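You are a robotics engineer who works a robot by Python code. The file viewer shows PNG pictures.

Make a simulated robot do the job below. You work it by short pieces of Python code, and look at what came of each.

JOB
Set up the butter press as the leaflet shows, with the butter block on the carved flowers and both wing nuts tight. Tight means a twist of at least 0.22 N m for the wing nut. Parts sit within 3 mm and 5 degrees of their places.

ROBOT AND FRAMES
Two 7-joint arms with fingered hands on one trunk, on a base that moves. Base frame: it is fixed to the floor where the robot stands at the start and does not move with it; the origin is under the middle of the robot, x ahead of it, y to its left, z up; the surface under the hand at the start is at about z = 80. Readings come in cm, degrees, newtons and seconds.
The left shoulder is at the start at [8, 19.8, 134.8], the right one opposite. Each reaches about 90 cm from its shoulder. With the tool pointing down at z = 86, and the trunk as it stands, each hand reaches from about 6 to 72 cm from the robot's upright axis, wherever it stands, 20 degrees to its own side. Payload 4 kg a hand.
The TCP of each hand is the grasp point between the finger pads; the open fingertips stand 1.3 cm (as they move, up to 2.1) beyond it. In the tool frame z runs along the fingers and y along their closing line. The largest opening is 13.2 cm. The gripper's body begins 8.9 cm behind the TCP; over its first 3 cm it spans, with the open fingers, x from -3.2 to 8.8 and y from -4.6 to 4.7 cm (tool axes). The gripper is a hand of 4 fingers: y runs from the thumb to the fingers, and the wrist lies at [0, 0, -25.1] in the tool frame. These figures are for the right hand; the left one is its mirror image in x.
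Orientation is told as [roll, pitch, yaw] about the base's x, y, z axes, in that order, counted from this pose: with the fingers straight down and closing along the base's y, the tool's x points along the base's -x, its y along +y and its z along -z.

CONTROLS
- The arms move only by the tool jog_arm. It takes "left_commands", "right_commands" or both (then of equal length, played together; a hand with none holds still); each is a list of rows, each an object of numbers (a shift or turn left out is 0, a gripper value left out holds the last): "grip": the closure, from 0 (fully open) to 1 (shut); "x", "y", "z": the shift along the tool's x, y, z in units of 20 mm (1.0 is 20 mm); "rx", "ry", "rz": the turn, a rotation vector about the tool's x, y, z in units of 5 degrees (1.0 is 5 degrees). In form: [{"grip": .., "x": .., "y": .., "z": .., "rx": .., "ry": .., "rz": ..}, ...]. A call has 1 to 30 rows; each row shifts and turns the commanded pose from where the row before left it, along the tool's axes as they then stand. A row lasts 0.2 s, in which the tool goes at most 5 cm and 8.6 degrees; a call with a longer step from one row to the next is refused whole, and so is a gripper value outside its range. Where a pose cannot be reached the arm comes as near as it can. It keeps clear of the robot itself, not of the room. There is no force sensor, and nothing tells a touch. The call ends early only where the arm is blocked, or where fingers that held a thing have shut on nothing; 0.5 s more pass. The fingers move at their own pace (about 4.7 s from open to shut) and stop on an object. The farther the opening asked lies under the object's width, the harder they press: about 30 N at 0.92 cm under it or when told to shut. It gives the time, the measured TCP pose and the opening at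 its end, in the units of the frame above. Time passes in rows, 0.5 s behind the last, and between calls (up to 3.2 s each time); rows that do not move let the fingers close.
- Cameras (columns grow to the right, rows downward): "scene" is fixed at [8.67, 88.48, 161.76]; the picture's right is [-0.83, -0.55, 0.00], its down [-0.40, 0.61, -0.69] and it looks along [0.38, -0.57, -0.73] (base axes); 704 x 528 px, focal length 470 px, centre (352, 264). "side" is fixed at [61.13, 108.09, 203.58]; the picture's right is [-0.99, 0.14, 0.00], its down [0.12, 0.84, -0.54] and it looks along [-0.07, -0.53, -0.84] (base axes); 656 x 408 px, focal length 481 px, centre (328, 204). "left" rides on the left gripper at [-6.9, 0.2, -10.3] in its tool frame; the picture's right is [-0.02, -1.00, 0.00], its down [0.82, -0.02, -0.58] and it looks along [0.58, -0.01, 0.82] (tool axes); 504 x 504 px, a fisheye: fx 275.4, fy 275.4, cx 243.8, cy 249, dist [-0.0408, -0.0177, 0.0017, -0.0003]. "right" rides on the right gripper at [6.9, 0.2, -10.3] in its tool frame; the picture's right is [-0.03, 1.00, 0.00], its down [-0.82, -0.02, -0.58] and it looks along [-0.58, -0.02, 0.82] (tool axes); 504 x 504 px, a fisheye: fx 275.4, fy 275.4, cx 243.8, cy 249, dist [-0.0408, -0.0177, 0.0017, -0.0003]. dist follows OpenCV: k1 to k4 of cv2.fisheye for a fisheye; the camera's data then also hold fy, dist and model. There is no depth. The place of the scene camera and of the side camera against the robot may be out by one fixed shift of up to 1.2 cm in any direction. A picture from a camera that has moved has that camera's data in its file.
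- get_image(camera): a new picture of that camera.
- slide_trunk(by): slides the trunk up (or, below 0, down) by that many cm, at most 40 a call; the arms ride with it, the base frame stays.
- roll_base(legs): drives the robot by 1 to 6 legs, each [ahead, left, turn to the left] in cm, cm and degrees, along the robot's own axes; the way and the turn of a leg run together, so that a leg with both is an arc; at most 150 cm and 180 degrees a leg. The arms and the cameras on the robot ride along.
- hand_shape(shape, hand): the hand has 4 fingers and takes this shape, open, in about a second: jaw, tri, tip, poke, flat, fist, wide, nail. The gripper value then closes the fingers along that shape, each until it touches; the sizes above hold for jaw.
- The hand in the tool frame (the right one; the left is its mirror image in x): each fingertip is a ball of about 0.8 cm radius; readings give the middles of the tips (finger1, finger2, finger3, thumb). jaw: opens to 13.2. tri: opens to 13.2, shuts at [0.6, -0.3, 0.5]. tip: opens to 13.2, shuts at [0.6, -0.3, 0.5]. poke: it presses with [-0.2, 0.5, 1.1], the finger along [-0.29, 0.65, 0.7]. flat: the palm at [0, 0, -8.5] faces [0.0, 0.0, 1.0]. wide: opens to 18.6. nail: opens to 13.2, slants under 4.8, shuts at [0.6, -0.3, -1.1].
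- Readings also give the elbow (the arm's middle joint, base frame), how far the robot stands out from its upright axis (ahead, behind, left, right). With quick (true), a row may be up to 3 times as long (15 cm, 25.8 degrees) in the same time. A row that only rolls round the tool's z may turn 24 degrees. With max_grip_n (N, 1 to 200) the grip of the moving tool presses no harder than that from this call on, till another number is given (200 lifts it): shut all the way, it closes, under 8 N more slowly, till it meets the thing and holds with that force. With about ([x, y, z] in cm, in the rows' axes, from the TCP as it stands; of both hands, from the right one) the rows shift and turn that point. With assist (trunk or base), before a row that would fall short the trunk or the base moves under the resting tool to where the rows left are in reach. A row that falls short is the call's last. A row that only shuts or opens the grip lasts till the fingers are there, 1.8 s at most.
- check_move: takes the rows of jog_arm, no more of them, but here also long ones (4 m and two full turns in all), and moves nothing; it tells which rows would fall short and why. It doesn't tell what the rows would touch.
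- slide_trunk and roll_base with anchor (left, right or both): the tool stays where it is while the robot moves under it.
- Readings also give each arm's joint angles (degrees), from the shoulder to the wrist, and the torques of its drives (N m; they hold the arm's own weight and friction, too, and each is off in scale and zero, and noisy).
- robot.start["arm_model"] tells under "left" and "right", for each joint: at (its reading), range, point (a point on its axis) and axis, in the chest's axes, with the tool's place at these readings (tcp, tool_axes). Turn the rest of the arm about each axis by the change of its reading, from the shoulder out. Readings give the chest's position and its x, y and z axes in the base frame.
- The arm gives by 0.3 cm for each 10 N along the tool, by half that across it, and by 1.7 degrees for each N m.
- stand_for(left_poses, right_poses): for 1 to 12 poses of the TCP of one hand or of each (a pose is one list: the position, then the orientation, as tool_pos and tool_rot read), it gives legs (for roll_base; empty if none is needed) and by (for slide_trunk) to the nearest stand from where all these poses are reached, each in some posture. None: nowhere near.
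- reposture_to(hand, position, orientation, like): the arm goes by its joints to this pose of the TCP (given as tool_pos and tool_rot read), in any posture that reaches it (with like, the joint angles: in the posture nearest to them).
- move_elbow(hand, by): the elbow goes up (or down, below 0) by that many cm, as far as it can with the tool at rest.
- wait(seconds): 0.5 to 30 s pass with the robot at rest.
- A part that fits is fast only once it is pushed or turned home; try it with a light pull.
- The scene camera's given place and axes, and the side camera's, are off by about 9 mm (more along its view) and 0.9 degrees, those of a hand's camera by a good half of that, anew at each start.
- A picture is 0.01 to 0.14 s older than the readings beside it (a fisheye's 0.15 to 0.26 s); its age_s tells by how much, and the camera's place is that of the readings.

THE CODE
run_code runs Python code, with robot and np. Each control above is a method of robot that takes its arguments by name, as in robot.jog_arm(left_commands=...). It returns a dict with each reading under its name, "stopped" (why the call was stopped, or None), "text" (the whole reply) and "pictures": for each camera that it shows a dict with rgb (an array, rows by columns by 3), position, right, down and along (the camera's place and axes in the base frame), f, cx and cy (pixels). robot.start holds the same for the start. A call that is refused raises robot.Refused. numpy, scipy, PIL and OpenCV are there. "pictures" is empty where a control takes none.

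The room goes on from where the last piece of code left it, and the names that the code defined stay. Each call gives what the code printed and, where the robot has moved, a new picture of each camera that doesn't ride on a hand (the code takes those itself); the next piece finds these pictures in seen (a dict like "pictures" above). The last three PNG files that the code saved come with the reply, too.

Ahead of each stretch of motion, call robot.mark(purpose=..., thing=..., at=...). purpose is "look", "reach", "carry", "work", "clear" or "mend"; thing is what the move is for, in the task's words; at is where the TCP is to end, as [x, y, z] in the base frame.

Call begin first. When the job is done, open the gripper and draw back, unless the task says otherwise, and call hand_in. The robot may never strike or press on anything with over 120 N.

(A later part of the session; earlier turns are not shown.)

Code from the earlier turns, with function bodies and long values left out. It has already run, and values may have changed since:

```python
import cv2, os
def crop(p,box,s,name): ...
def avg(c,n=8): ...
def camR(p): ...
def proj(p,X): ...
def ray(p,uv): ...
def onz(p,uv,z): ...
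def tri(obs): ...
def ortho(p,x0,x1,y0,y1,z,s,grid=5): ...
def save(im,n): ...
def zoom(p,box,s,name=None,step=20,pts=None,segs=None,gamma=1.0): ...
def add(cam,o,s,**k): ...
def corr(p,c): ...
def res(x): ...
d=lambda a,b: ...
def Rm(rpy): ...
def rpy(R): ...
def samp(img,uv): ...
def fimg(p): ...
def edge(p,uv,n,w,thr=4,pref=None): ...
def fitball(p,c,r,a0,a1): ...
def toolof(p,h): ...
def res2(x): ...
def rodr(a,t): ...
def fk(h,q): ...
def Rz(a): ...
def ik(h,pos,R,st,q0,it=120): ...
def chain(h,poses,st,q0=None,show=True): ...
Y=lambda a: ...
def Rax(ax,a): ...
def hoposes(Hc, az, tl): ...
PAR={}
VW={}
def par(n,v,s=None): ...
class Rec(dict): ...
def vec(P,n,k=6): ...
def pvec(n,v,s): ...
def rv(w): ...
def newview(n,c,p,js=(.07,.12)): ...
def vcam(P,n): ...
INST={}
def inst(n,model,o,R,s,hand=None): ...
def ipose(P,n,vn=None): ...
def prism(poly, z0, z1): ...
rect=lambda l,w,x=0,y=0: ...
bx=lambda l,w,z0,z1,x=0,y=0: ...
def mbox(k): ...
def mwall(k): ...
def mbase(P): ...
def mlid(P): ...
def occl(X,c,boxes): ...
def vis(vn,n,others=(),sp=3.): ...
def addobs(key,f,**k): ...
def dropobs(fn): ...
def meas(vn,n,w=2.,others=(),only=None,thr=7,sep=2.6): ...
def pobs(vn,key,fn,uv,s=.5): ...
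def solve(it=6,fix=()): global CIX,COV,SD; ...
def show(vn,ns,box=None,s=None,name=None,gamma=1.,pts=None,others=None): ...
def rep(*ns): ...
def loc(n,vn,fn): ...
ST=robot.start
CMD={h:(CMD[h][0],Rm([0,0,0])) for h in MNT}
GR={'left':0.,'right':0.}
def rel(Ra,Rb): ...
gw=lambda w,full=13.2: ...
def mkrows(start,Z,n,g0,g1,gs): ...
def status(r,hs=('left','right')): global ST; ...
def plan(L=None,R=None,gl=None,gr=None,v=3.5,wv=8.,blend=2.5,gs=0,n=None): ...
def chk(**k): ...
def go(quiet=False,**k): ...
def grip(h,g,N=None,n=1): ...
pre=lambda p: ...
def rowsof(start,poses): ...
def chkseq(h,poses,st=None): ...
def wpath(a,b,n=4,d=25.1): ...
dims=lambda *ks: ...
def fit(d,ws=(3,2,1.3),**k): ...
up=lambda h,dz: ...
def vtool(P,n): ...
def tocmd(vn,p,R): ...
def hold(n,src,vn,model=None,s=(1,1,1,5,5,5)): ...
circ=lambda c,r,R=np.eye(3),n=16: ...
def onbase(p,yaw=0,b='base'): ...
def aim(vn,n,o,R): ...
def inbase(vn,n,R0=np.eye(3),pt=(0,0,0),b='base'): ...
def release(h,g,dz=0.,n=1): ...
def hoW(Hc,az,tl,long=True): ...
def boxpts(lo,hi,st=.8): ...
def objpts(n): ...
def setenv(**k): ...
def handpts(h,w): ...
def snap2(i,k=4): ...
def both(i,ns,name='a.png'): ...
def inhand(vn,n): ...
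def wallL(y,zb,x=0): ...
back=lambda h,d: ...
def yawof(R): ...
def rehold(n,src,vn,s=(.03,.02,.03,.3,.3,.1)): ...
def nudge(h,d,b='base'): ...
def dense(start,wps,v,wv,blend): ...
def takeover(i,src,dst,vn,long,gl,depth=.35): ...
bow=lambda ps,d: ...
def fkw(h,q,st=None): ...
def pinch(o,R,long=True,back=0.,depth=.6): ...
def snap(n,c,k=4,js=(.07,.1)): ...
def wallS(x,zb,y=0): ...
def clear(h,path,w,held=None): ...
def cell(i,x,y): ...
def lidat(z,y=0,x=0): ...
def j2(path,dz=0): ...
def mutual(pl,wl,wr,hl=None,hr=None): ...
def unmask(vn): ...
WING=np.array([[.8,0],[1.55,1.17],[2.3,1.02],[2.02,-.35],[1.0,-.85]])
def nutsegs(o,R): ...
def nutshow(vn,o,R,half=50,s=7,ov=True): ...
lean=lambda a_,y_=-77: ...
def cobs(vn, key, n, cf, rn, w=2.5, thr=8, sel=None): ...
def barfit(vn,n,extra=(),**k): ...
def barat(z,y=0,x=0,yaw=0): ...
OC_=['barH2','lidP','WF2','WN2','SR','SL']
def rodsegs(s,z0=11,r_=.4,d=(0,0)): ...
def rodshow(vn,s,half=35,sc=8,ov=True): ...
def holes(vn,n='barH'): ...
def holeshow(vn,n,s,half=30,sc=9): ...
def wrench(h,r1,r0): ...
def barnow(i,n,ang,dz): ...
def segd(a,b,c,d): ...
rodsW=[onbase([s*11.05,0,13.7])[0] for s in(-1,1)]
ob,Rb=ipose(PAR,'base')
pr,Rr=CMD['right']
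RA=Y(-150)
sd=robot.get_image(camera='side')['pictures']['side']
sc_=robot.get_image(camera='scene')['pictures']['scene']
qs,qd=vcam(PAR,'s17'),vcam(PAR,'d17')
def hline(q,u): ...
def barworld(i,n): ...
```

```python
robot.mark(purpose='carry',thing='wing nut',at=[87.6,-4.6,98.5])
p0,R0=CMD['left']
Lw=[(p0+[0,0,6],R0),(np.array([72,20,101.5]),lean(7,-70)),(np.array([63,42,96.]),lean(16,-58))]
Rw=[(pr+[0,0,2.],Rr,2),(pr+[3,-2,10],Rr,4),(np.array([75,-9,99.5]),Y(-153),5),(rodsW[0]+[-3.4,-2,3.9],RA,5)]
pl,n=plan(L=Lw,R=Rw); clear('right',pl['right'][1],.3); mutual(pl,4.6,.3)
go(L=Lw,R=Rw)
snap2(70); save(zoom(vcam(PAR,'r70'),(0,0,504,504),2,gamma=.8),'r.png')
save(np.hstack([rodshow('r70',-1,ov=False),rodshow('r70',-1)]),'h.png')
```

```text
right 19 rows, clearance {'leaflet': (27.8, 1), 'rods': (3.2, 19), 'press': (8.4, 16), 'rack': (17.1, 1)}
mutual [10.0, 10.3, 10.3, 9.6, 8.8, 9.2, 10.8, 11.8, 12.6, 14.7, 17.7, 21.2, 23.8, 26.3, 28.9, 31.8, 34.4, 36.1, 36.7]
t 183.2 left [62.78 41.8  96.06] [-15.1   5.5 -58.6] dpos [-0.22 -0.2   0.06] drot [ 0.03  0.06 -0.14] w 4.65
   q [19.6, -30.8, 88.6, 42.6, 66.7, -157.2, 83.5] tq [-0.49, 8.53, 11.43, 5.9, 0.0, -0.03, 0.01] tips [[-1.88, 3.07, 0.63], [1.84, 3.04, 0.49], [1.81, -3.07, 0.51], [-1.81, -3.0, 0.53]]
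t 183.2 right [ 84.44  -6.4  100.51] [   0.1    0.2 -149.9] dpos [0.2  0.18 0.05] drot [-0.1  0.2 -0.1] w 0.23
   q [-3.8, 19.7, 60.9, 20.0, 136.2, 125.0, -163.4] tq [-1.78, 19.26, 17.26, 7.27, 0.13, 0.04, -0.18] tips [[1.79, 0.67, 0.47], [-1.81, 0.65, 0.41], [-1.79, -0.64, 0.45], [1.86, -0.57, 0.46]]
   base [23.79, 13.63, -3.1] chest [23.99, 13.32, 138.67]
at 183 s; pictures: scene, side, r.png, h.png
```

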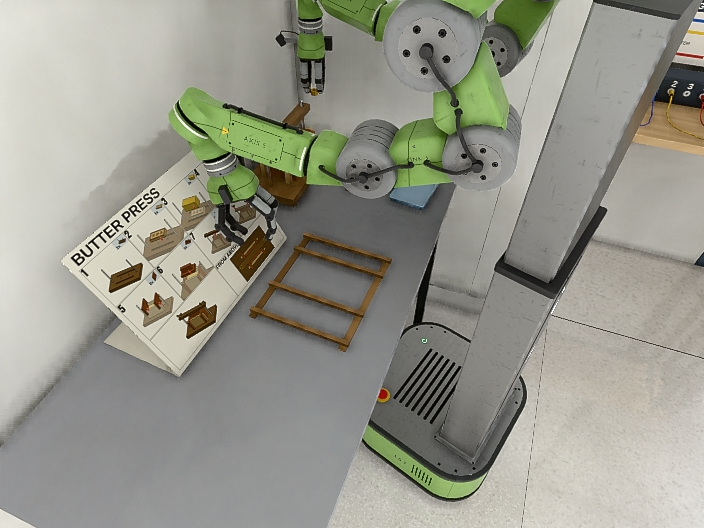

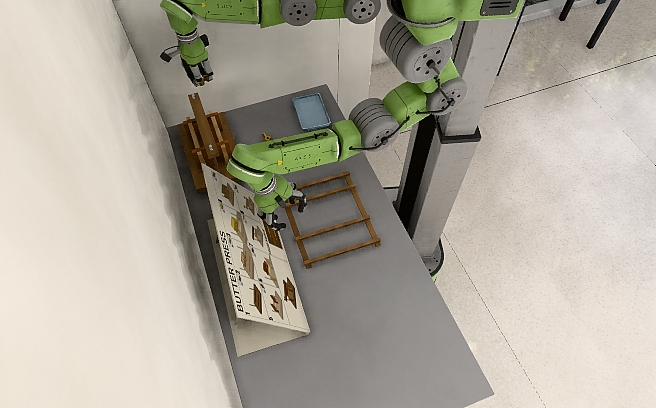

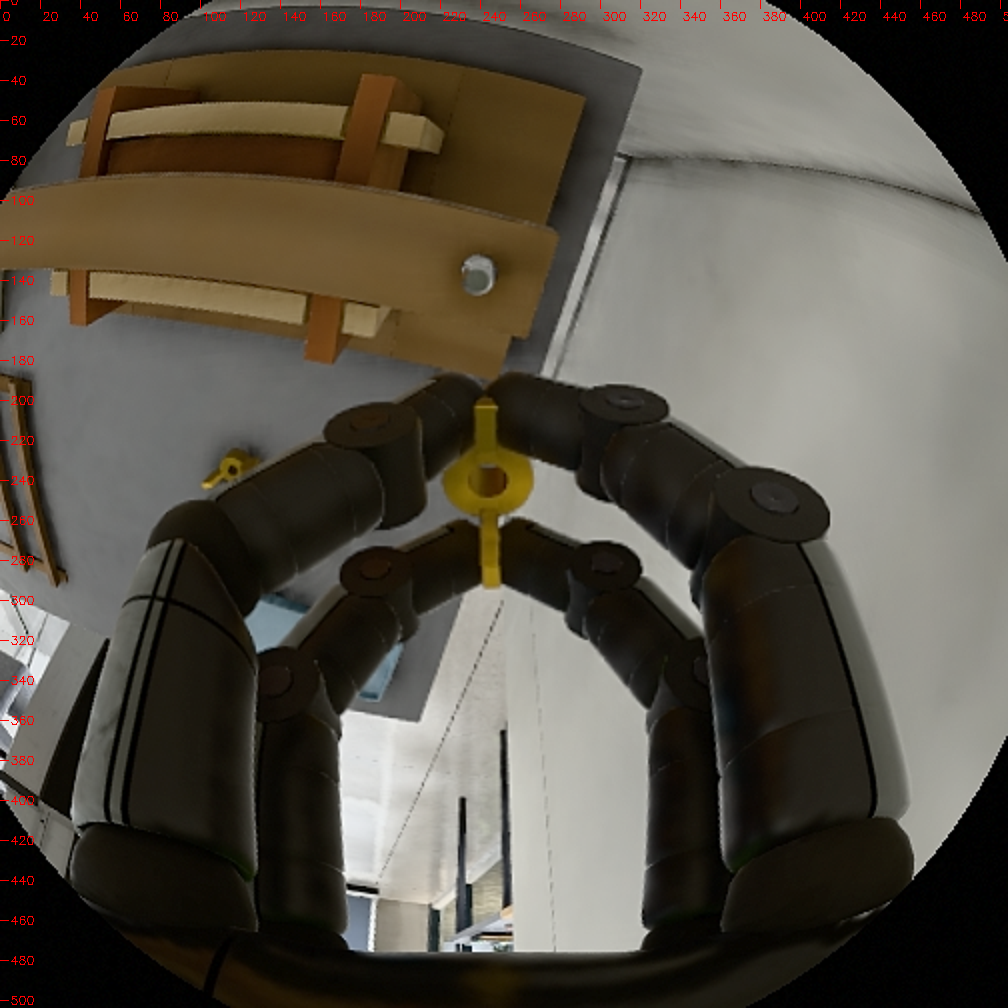

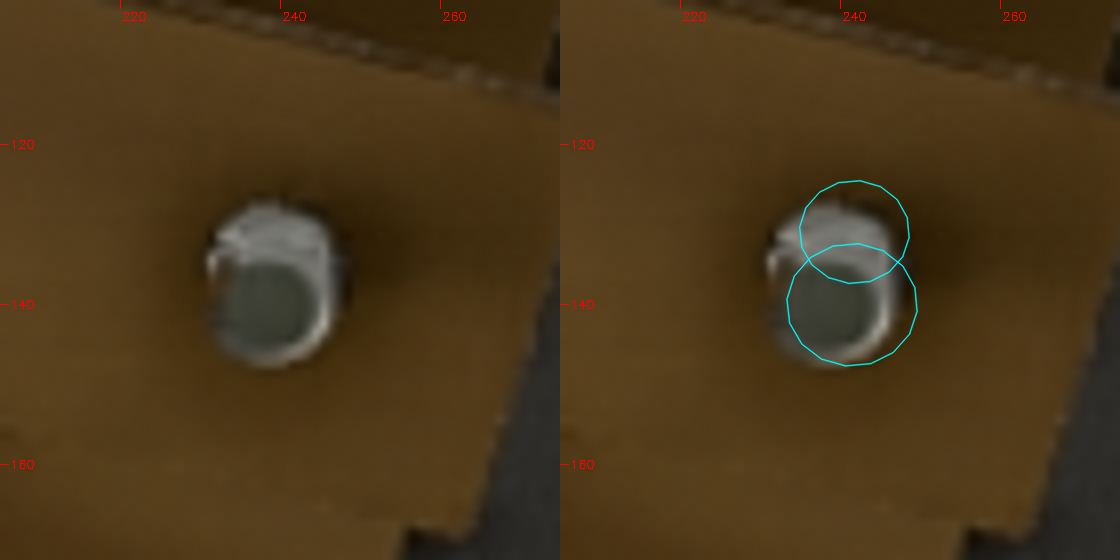

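```python
OC_=['barW','lidP','WF2','WN2','SR','SL']
def fmask(v):
    g=cv2.GaussianBlur(VW[v]['p']['rgb'].astype(np.float32),(0,0),1)
    m=np.ones((504,504),np.uint8); poly=np.array([(0,0),(504,0),(504,300),(425,235),(345,185),(260,180),(215,180),(150,195),(65,250),(0,400)]); cv2.fillPoly(m,[poly],0); VW[v]['mask']=m
v='r70'; fmask(v)
fit({v:['base','WF2','WN2','SR','SL','barW']},ws=(4,2,1.2),others=OC_,thr=4)
print(vec(PAR,'v'+v), VW[v].get('odo'))
q=vcam(PAR,v); ob,Rb=ipose(PAR,'base')
rt=onz(q,np.array([238.7,140.3]),ob[2]+13.7); print('rod top',rt,(rt-ob)@Rb)
holes(v,'barW')
show(v,['base','WF2','WN2','SR','SL','barW'],(0,0,320,200),4,'r.png',others=OC_)
inst('nutH',None,[0,0,.65],Y(0).T@np.eye(3),(.3,.3,.5,.01,.01,.01),hand='right')
for w in(2.5,1.5):
    cobs(v,'nutH_R','nutH',lambda P:[0,0,0],'nutR',w,5,sel=lambda a:np.abs(np.sin(a))>.45)
    cobs(v,'nutH_r','nutH',lambda P:[0,0,0],'nutr',w,4); solve(fix=('nutR','nutr'))
print(vec(PAR,'nutH'),PAR['nutR'],PAR['nutr'])
o,R=ipose(PAR,'nutH',v); save(np.hstack([nutshow(v,o,R,ov=False),nutshow(v,o,R)]),'h.png')
```

```text
[(('r70', 'base'), 191, 0.28), (('r70', 'WF2'), 61, 0.12), (('r70', 'WN2'), 97, 0.18), (('r70', 'SR'), 71, 0.16), (('r70', 'SL'), 57, 0.21), (('r70', 'barW'), 76, 0.66)]
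[ 0.03 -0.11 -0.08 -0.04  0.05  0.01] odo
rod top [87.63 -4.55 96.55] [-11.04   0.02  13.7 ]
barW in base [-11.1    0.08  10.55] rot [-0.1   0.22 -0.06]
barW in base [10.96  0.06 10.46] rot [-0.1   0.22 -0.06]
[-0.11  0.01  0.78  0.    0.   -0.  ] 1.02 0.43
at 183 s; pictures: r.png, h.png
```

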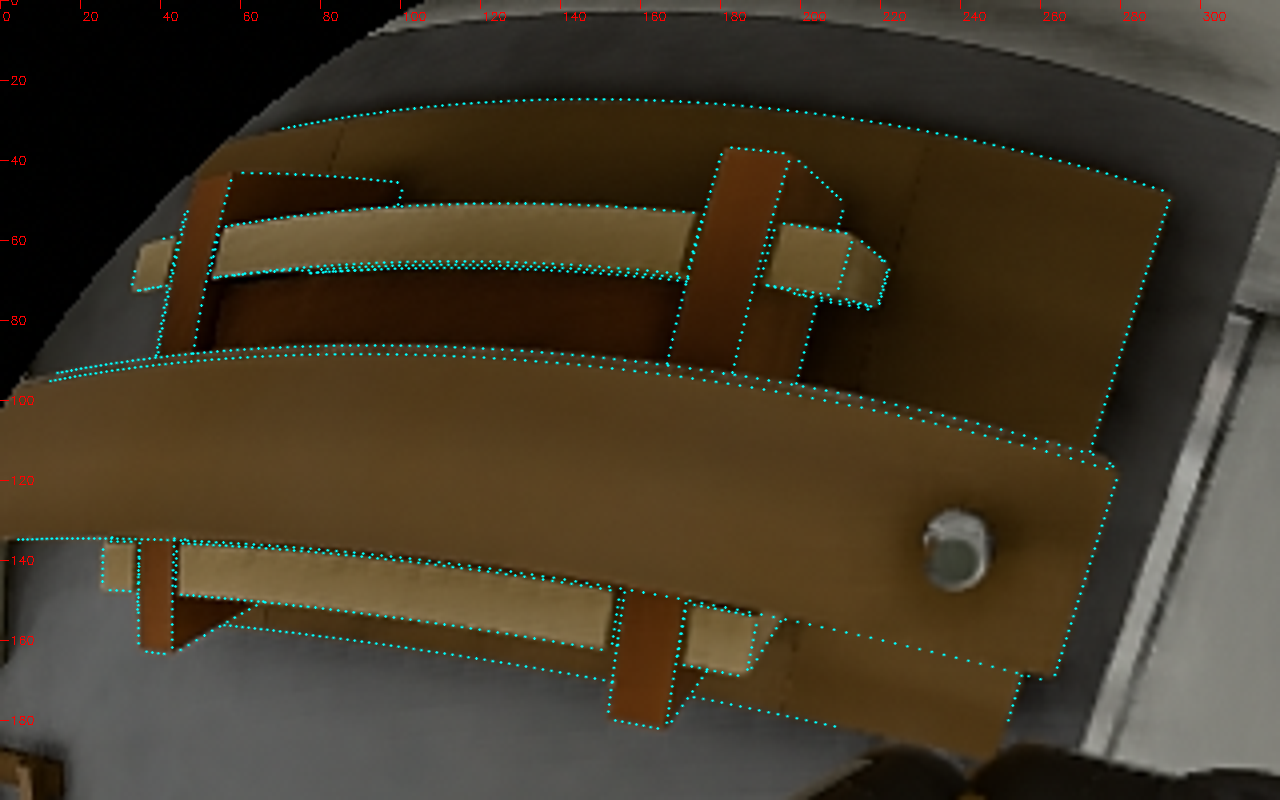

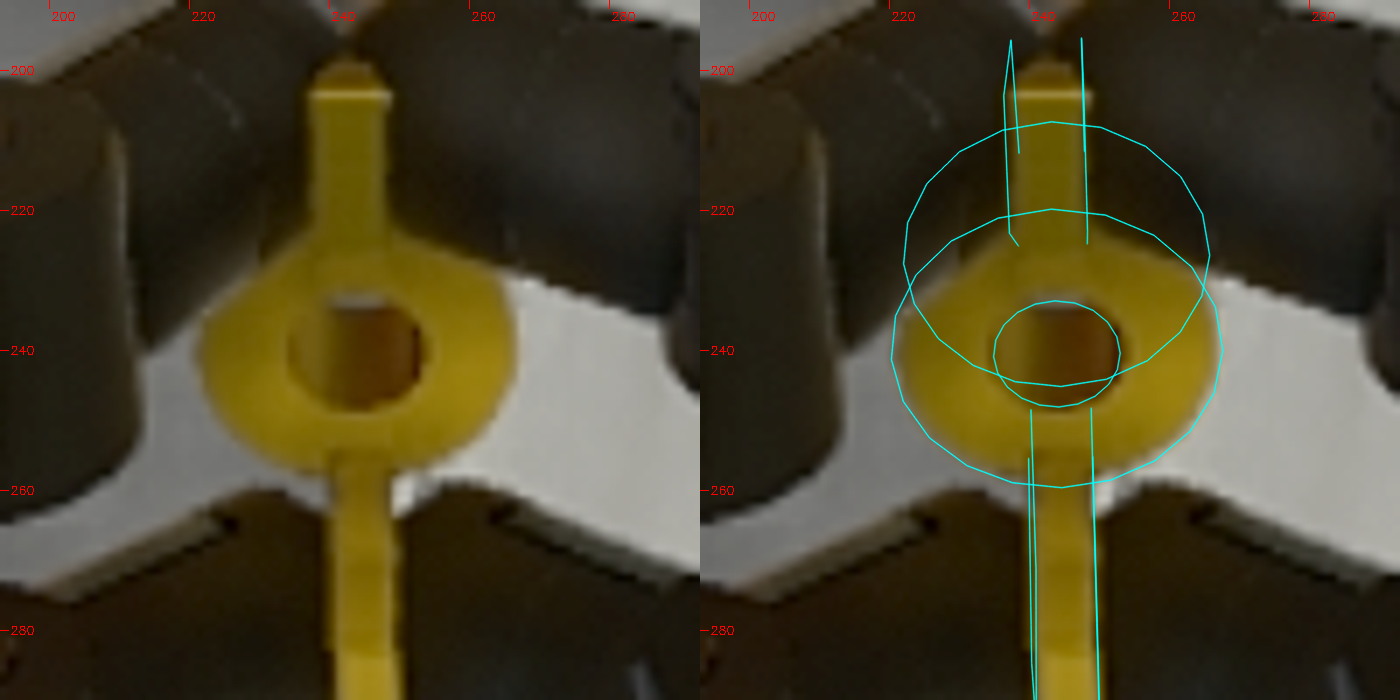

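```python
print(WING,[[proj(q,o+R@[s*a,0,b]).round(1).tolist() for a,b in WING] for s in(-1,1)])
NH=np.array([-.06,.01,.70]); NB=NH+[0,0,1.2]
def nutaim(v,rod,gap,R): return tocmd(v,rod+[0,0,gap]-R@NB,R)
def nutcheck(i,rod,ns=('base','WF2','WN2','SR','SL','barW')):
    snap(f'r{i}','right'); v=f'r{i}'; fmask(v); fit({v:list(ns)},ws=(4,2,1.2),others=OC_,thr=4)
    t,Q=vtool(PAR,v); print('nut bottom - rod top',t+Q@NB-rod,'tcp - rod',t-rod,'tilt',np.degrees(Q[:2,2]),'tcp - cmd',t-CMD['right'][0]); return v
RODR=rt.copy()
p,R=nutaim('r70',RODR,.3,Y(-149))
go(R=[(p+[-.3,-.2,.7],R,2),(p,R,2)],blend=1.5)
v=nutcheck(71,RODR)
show(v,['base','WF2','WN2','SR','SL','barW'],(0,20,360,320),3.4,'r.png',others=OC_)
```

```text
[[ 0.8   0.  ]
 [ 1.55  1.17]
 [ 2.3   1.02]
 [ 2.02 -0.35]
 [ 1.   -0.85]] [[[243.4, 225.0], [242.8, 223.2], [242.1, 203.5], [242.5, 195.6], [243.3, 211.8]], [[244.5, 255.3], [245.1, 284.6], [245.6, 294.3], [245.2, 271.0], [244.6, 248.4]]]
t 185.6 right [87.5  -4.58 98.7 ] [  -0.2    0.1 -149. ] dpos [ 0.08 -0.01 -0.04] drot [ 0.2   0.11 -0.19] w 0.23
   q [-5.6, 31.2, 47.8, 16.3, 141.1, 116.7, -157.8] tq [-0.88, 21.03, 17.11, 7.21, 0.23, 0.12, -0.25] tips [[1.79, 0.67, 0.47], [-1.81, 0.65, 0.41], [-1.79, -0.64, 0.45], [1.86, -0.57, 0.46]]
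   base [23.79, 13.63, -3.1] chest [23.9, 13.41, 138.86]
[(('r71', 'base'), 175, 0.18), (('r71', 'WF2'), 149, 0.16), (('r71', 'WN2'), 33, 0.44), (('r71', 'SR'), 58, 0.21), (('r71', 'SL'), 50, 0.24), (('r71', 'barW'), 193, 0.14)]
nut bottom - rod top [-0.15  0.09  0.26] tcp - rod [-0.11  0.12  2.16] tilt [0.   0.23] tcp - cmd [ 0.1   0.14 -0.03]
at 186 s; pictures: scene, side, r.png
```

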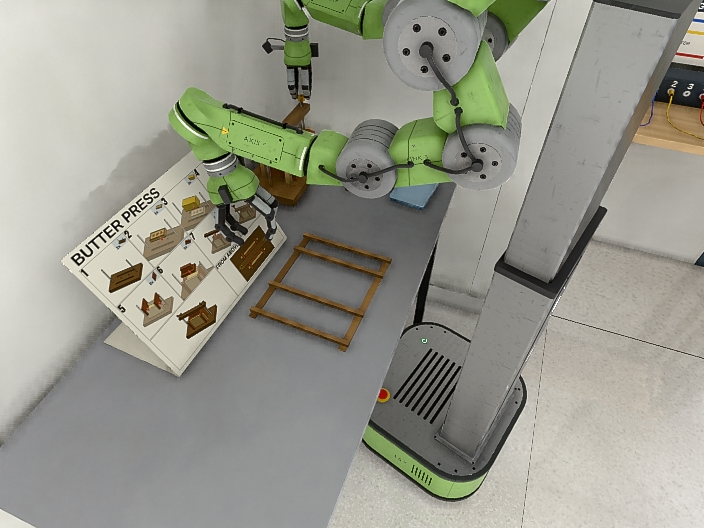

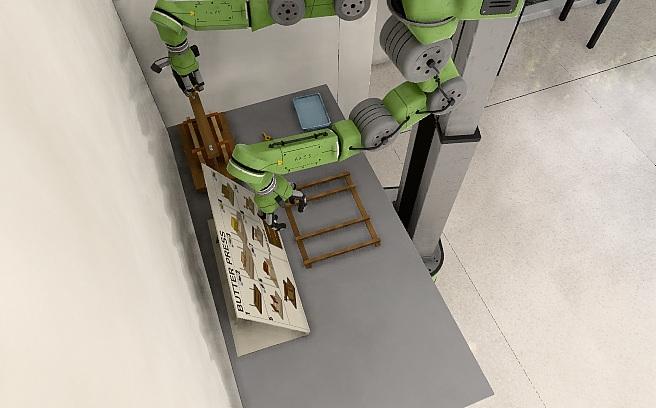

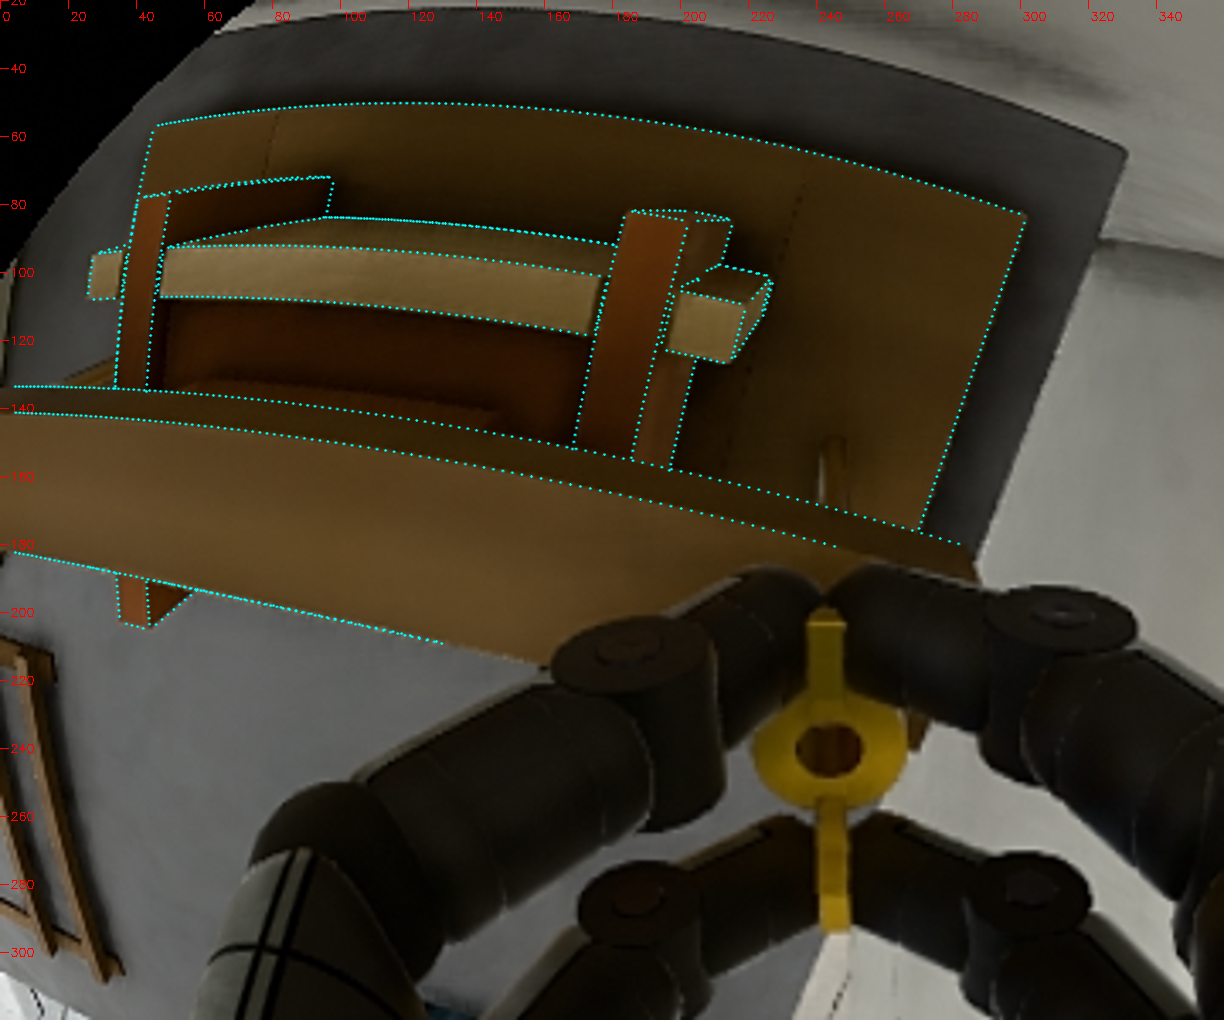

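```python
FREE=ST
p,R=CMD['right']
go(R=[(p+[.16,-.08,-.08],R,2),(p+[.16,-.08,-.62],R,3)],blend=.05)
v=nutcheck(72,RODR); print(wrench('right',ST,FREE))
def nutfit(v,n):
    inst(n,None,NH,Y(0).T,(.3,.3,.5,.01,.01,.01),hand='right')
    for w in(3.5,1.5):
        cobs(v,n+'_R',n,lambda P:[0,0,0],'nutR',w,5,sel=lambda a:np.abs(np.sin(a))>.45)
        cobs(v,n+'_r',n,lambda P:[0,0,0],'nutr',w,4); solve(fix=('nutR','nutr'))
    o,R=ipose(PAR,n,v); print(n,vec(PAR,n)[:3],'px',proj(vcam(PAR,v),o)); return o,R
o,R=nutfit(v,'nutH72')
sc_=avg('scene',6)
save(np.hstack([nutshow(v,o,R,ov=False),zoom(sc_,(278,72,328,122),14,gamma=.7)]),'h.png')
```

```text
t 186.9 right [87.61 -4.46 98.09] [  -0.2    0.1 -149. ] dpos [ 0.03  0.19 -0.03] drot [ 0.2   0.11 -0.19] w 0.26
   q [-5.5, 32.3, 45.6, 16.2, 141.8, 115.4, -157.2] tq [-1.52, 22.03, 17.55, 7.49, 0.39, -0.09, -0.21] tips [[1.77, 0.59, 0.39], [-1.81, 0.65, 0.41], [-1.79, -0.64, 0.45], [1.78, -0.67, 0.34]]
   base [23.79, 13.63, -3.1] chest [23.87, 13.41, 138.86]
[(('r72', 'base'), 164, 0.16), (('r72', 'WF2'), 149, 0.15), (('r72', 'SR'), 62, 0.26), (('r72', 'SL'), 50, 0.13), (('r72', 'barW'), 175, 0.12)]
nut bottom - rod top [ 0.   -0.06 -0.27] tcp - rod [ 0.05 -0.03  1.63] tilt [-0.02  0.25] tcp - cmd [0.1  0.07 0.06]
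(array([-0.19,  5.2 ,  0.42]), array([-0.84,  0.02,  0.04]))
nutH72 [-0.1   0.01  0.73] px [243.89 241.06]
at 187 s; pictures: scene, side, h.png
```

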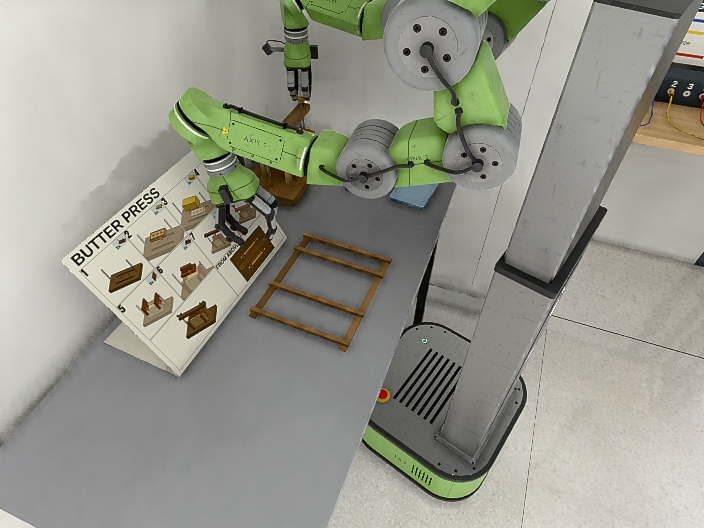

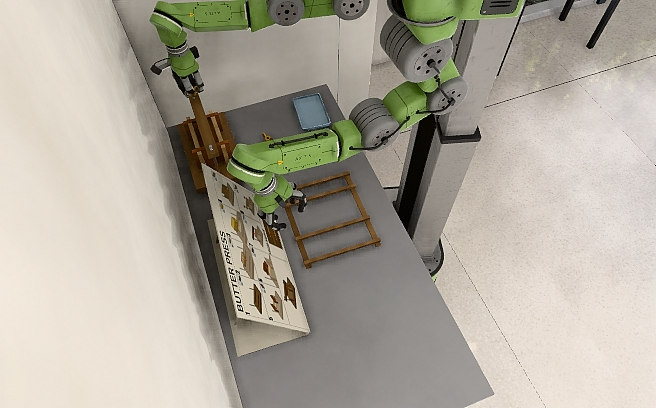

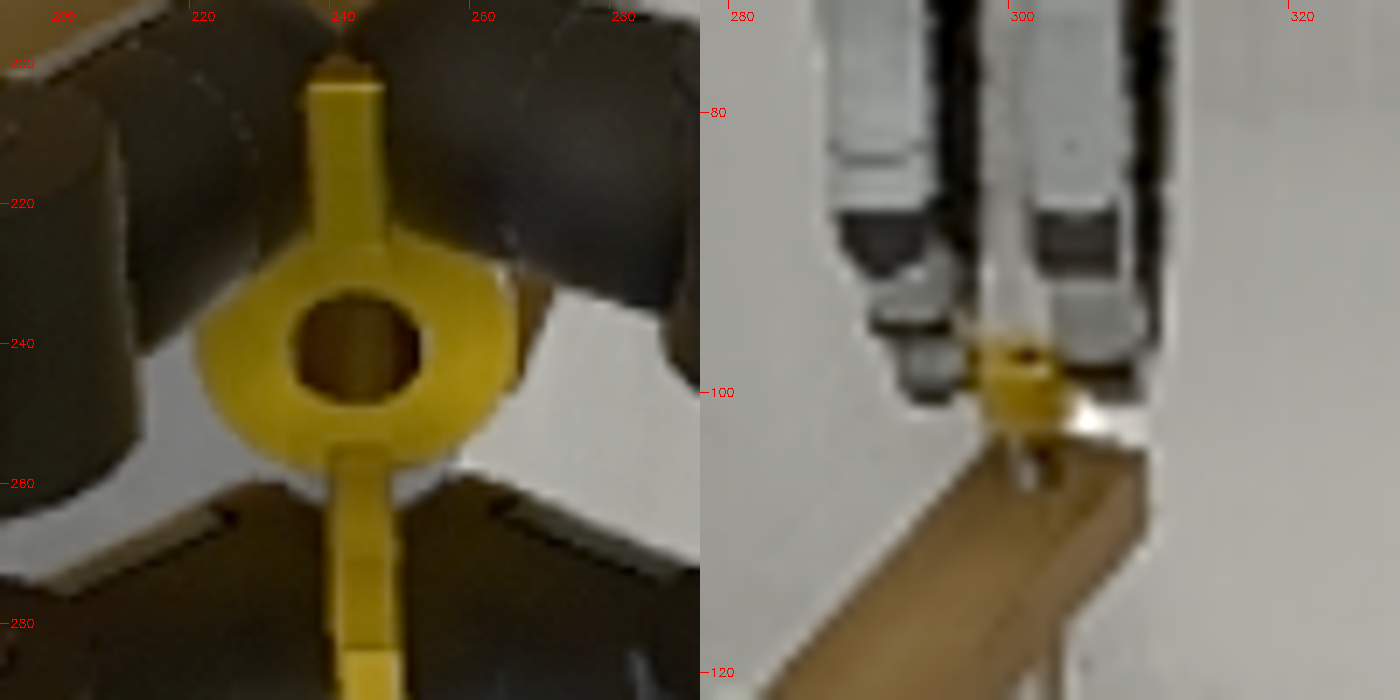

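```python
FREE=ST
go(R=[(*up('right',-.3),2)],blend=.05)
v=nutcheck(73,RODR); print(wrench('right',ST,FREE))
o,R=nutfit(v,'nutH73')
sc_=avg('scene',6)
save(np.hstack([nutshow(v,o,R,ov=False),zoom(sc_,(278,72,328,122),14,gamma=.7)]),'h.png')
```

```text
t 187.6 right [87.61 -4.48 97.89] [  -0.2    0.1 -149. ] dpos [0.03 0.17 0.07] drot [ 0.2   0.11 -0.19] w 0.26
   q [-5.6, 32.3, 45.4, 16.4, 142.0, 115.0, -156.9] tq [-2.44, 21.8, 16.66, 7.86, 0.43, 0.03, -0.21] tips [[1.77, 0.59, 0.39], [-1.81, 0.65, 0.41], [-1.79, -0.64, 0.45], [1.78, -0.67, 0.34]]
   base [23.79, 13.64, -3.1] chest [23.86, 13.41, 138.86]
[(('r73', 'base'), 165, 0.16), (('r73', 'WF2'), 156, 0.14), (('r73', 'SR'), 61, 0.17), (('r73', 'SL'), 50, 0.21), (('r73', 'barW'), 167, 0.12)]
nut bottom - rod top [ 0.02 -0.07 -0.54] tcp - rod [ 0.07 -0.04  1.36] tilt [-0.04  0.21] tcp - cmd [0.11 0.06 0.09]
(array([-1.5 ,  0.88,  0.41]), array([-0.22, -0.31,  0.02]))
nutH73 [-0.06  0.01  0.67] px [243.8 241.1]
at 188 s; pictures: scene, side, h.png
```

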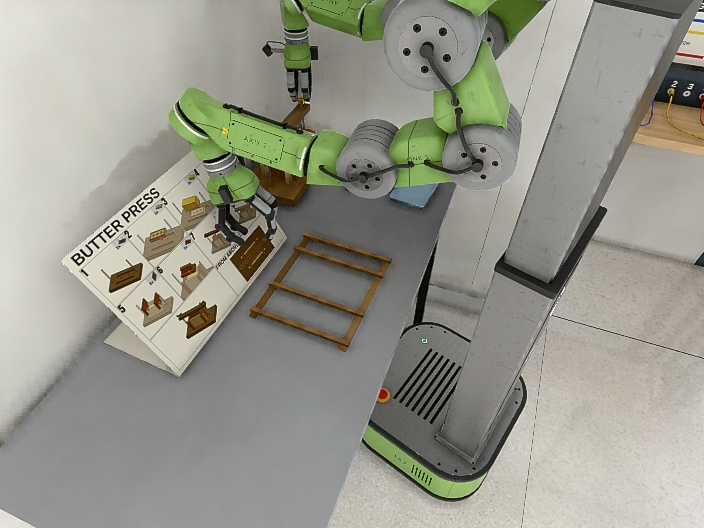

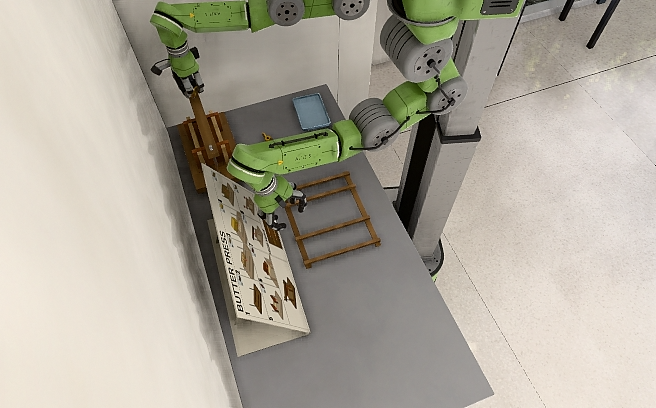

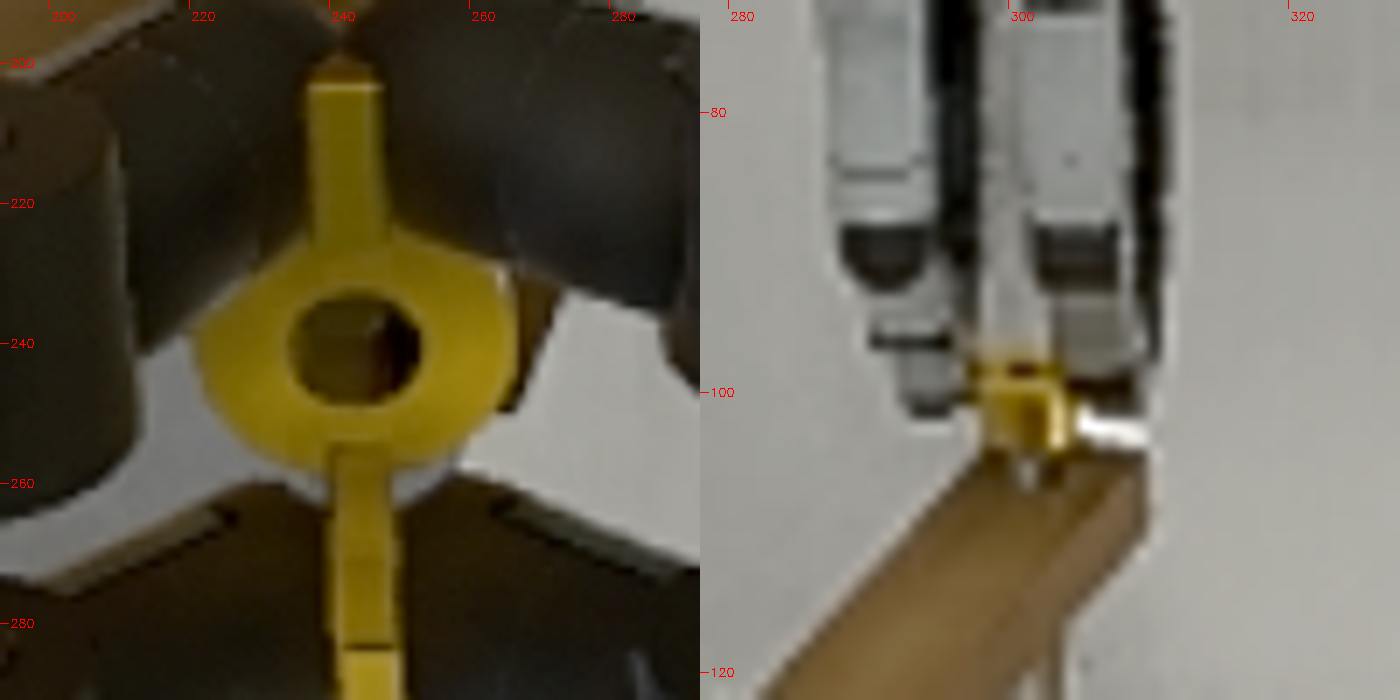

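```python
go(R=[(*up('right',-.35),2)],blend=.05)
v=nutcheck(74,RODR); print(wrench('right',ST,FREE))
o,R=nutfit(v,'nutH74')
sc_=avg('scene',6)
save(np.hstack([nutshow(v,o,R,ov=False),zoom(sc_,(278,72,328,122),14,gamma=.7)]),'h.png')
```

```text
t 188.3 right [87.48 -4.49 97.42] [  -0.2    0.1 -149. ] dpos [-0.1   0.16 -0.05] drot [ 0.2   0.11 -0.19] w 0.26
   q [-5.5, 32.0, 45.0, 16.6, 142.3, 114.5, -156.7] tq [-1.92, 22.09, 17.22, 7.25, 0.34, 0.08, -0.11] tips [[1.77, 0.59, 0.39], [-1.81, 0.65, 0.41], [-1.79, -0.64, 0.45], [1.75, -0.59, 0.39]]
   base [23.79, 13.64, -3.1] chest [23.9, 13.4, 138.86]
[(('r74', 'base'), 164, 0.13), (('r74', 'WF2'), 157, 0.14), (('r74', 'SR'), 65, 0.22), (('r74', 'SL'), 49, 0.14), (('r74', 'barW'), 167, 0.12)]
nut bottom - rod top [-0.01 -0.07 -0.87] tcp - rod [ 0.03 -0.04  1.03] tilt [0.01 0.22] tcp - cmd [0.08 0.06 0.11]
(array([-0.32,  2.9 ,  0.32]), array([-0.94, -0.08,  0.1 ]))
nutH74 [-0.05  0.01  0.66] px [243.91 240.97]
at 188 s; pictures: scene, side, h.png
```

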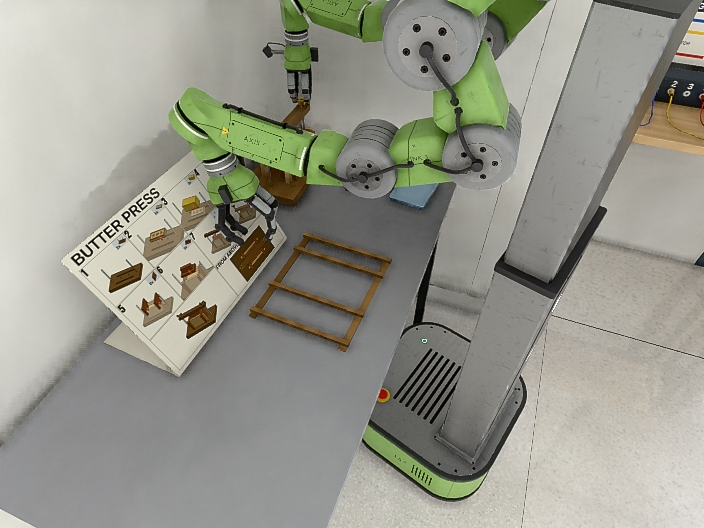

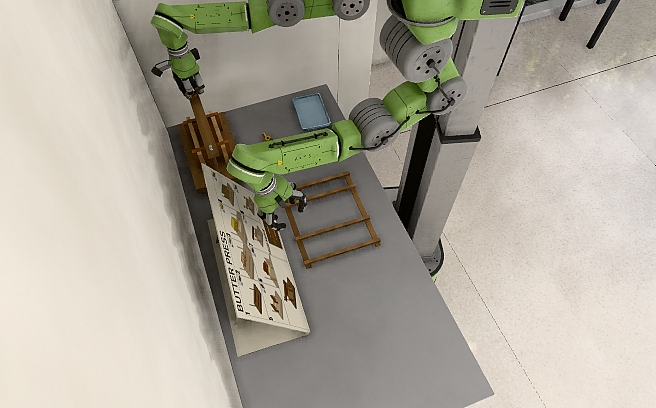

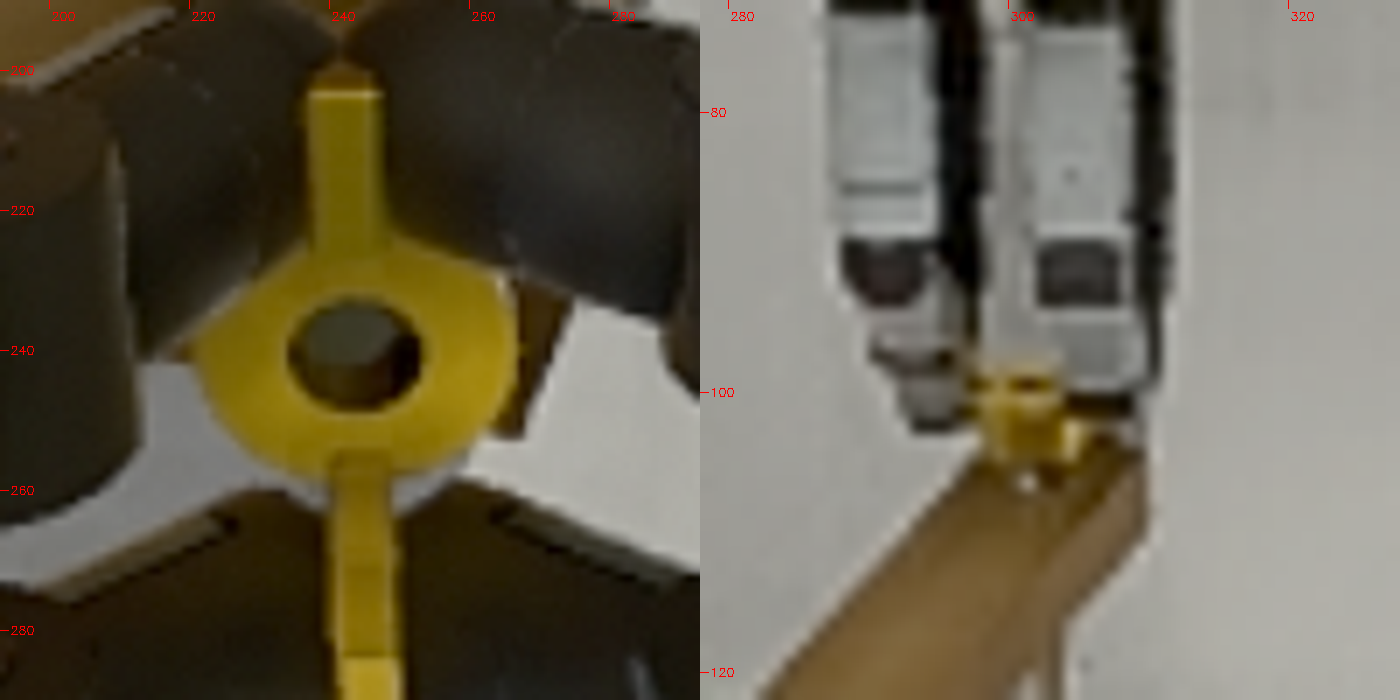

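```python
go(R=[(*up('right',-.42),2)],blend=.05)
v=nutcheck(75,RODR); print(wrench('right',ST,FREE))
o,R=nutfit(v,'nutH75')
sc_=avg('scene',6)
save(np.hstack([nutshow(v,o,R,ov=False),zoom(sc_,(278,72,328,122),14,gamma=.7)]),'h.png')
```

```text
t 189.2 right [87.52 -4.59 97.28] [  -0.1    0.1 -149. ] dpos [-0.06  0.06  0.23] drot [ 0.1   0.11 -0.19] w 0.26
   q [-5.6, 32.5, 44.3, 16.6, 142.4, 114.1, -156.4] tq [-1.73, 21.25, 15.34, 5.81, 0.3, -0.18, -0.27] tips [[1.77, 0.59, 0.39], [-1.81, 0.65, 0.41], [-1.79, -0.64, 0.45], [1.81, -0.8, 0.41]]
   base [23.78, 13.64, -3.1] chest [23.95, 13.29, 138.92]
[(('r75', 'base'), 163, 0.17), (('r75', 'WF2'), 155, 0.12), (('r75', 'SR'), 69, 0.23), (('r75', 'SL'), 48, 0.18), (('r75', 'barW'), 162, 0.11)]
nut bottom - rod top [-0.05 -0.03 -1.17] tcp - rod [-0.   -0.    0.73] tilt [-0.03  0.18] tcp - cmd [0.05 0.1  0.23]
(array([ 2.68, 15.  ,  5.68]), array([-3.81,  0.58, -0.07]))
nutH75 [-0.12  0.01  0.73] px [243.85 241.47]
at 189 s; pictures: scene, side, h.png
```

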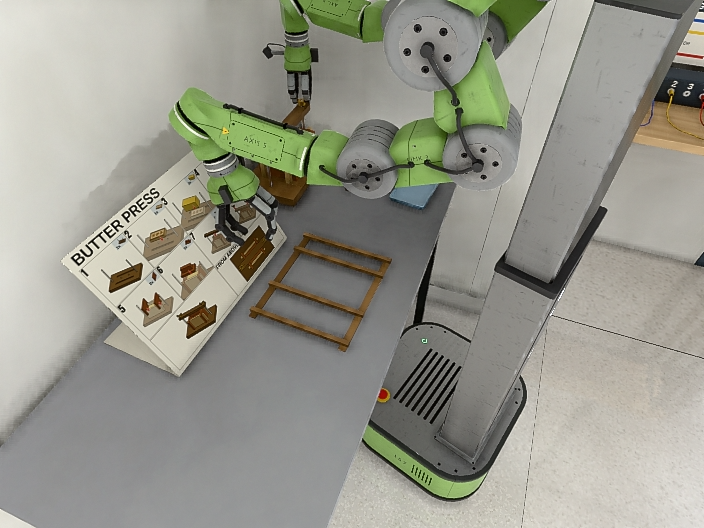

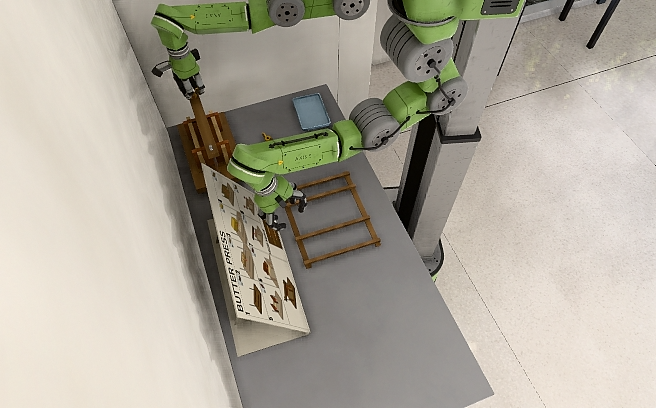

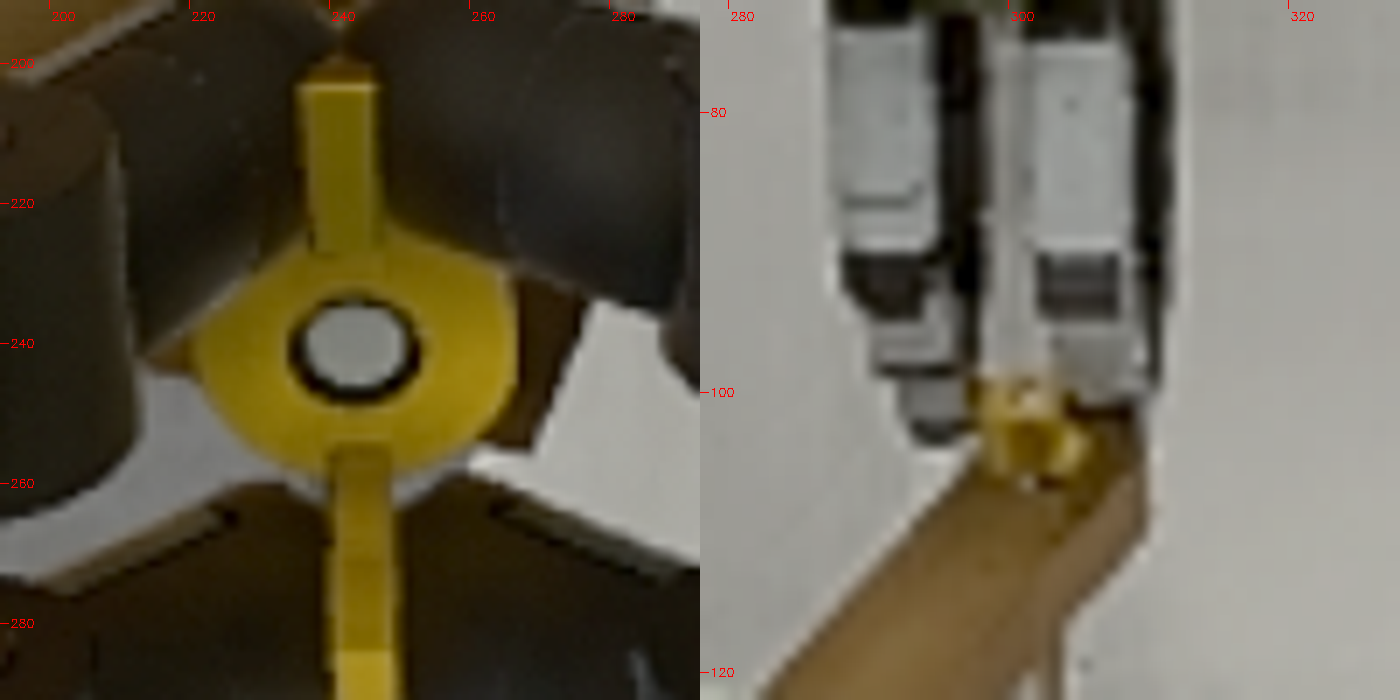

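```python
robot.mark(purpose='work',thing='wing nut',at=[87.6,-4.6,97.0])
def roll(a,step=23.5,g=None,pre=(),post=(),N=None):
    n=int(np.ceil(abs(a)/step)); rows=list(pre)+[dict(rz=a/n/5) for _ in range(n)]+list(post)
    r=robot.jog_arm(right_commands=rows,**({'max_grip_n':N} if N else {})); p,R=CMD['right']
    for w in rows:
        p=p+R@np.array([w.get(k,0) for k in'xyz'])*2; R=R@rv(np.array([w.get(k,0) for k in('rx','ry','rz')])*5.)
        if 'grip' in w: GR['right']=w['grip']
    CMD['right']=(p,R); status(r,['right']); print('   allow',r.get("right joints allow a turn about the tool's z of"))
    if r.get('stopped') or np.abs(rel(R,Rm(r['right_tool_rot']))).max()>5:
        CMD['right']=(np.array(r['right_tool_pos']),Rm(r['right_tool_rot'])); raise RuntimeError('short')
    return r
def look(i,rod,full=False):
    v=nutcheck(i,rod); q=vcam(PAR,v)
    save(np.hstack([zoom(q,(194,190,294,300),7,gamma=.7),cv2.resize(show(v,['base','WF2','WN2','SR','SL','barW'],(0,0,504,504),2,others=OC_,gamma=.8),(770,770),interpolation=cv2.INTER_AREA)]),'h.png'); return v
roll(140); look(76,RODR);
```

```text
t 190.7 right [87.65 -4.5  97.31] [-0.1 -0.1 71.3] dpos [0.07 0.15 0.26] drot [ 0.11 -0.11 -0.49] w 0.26
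   q [-5.5, 34.8, 28.1, 37.5, 136.7, 124.4, -22.5] tq [-0.7, 19.01, 13.63, 4.48, -0.36, -0.06, -0.14] tips [[1.77, 0.59, 0.39], [-1.81, 0.65, 0.41], [-1.79, -0.64, 0.45], [1.81, -0.8, 0.41]]
   base [23.79, 13.64, -3.0] chest [23.97, 13.33, 138.91]
   allow [200.0, -160.0]
[(('r76', 'base'), 66, 0.56), (('r76', 'WN2'), 3, 0.72), (('r76', 'SR'), 5, 0.64), (('r76', 'barW'), 14, 0.35)]
nut bottom - rod top [ 0.13 -0.01 -1.09] tcp - rod [ 0.12 -0.07  0.81] tilt [0.07 0.17] tcp - cmd [0.16 0.02 0.31]
at 191 s; pictures: scene, side, h.png
```

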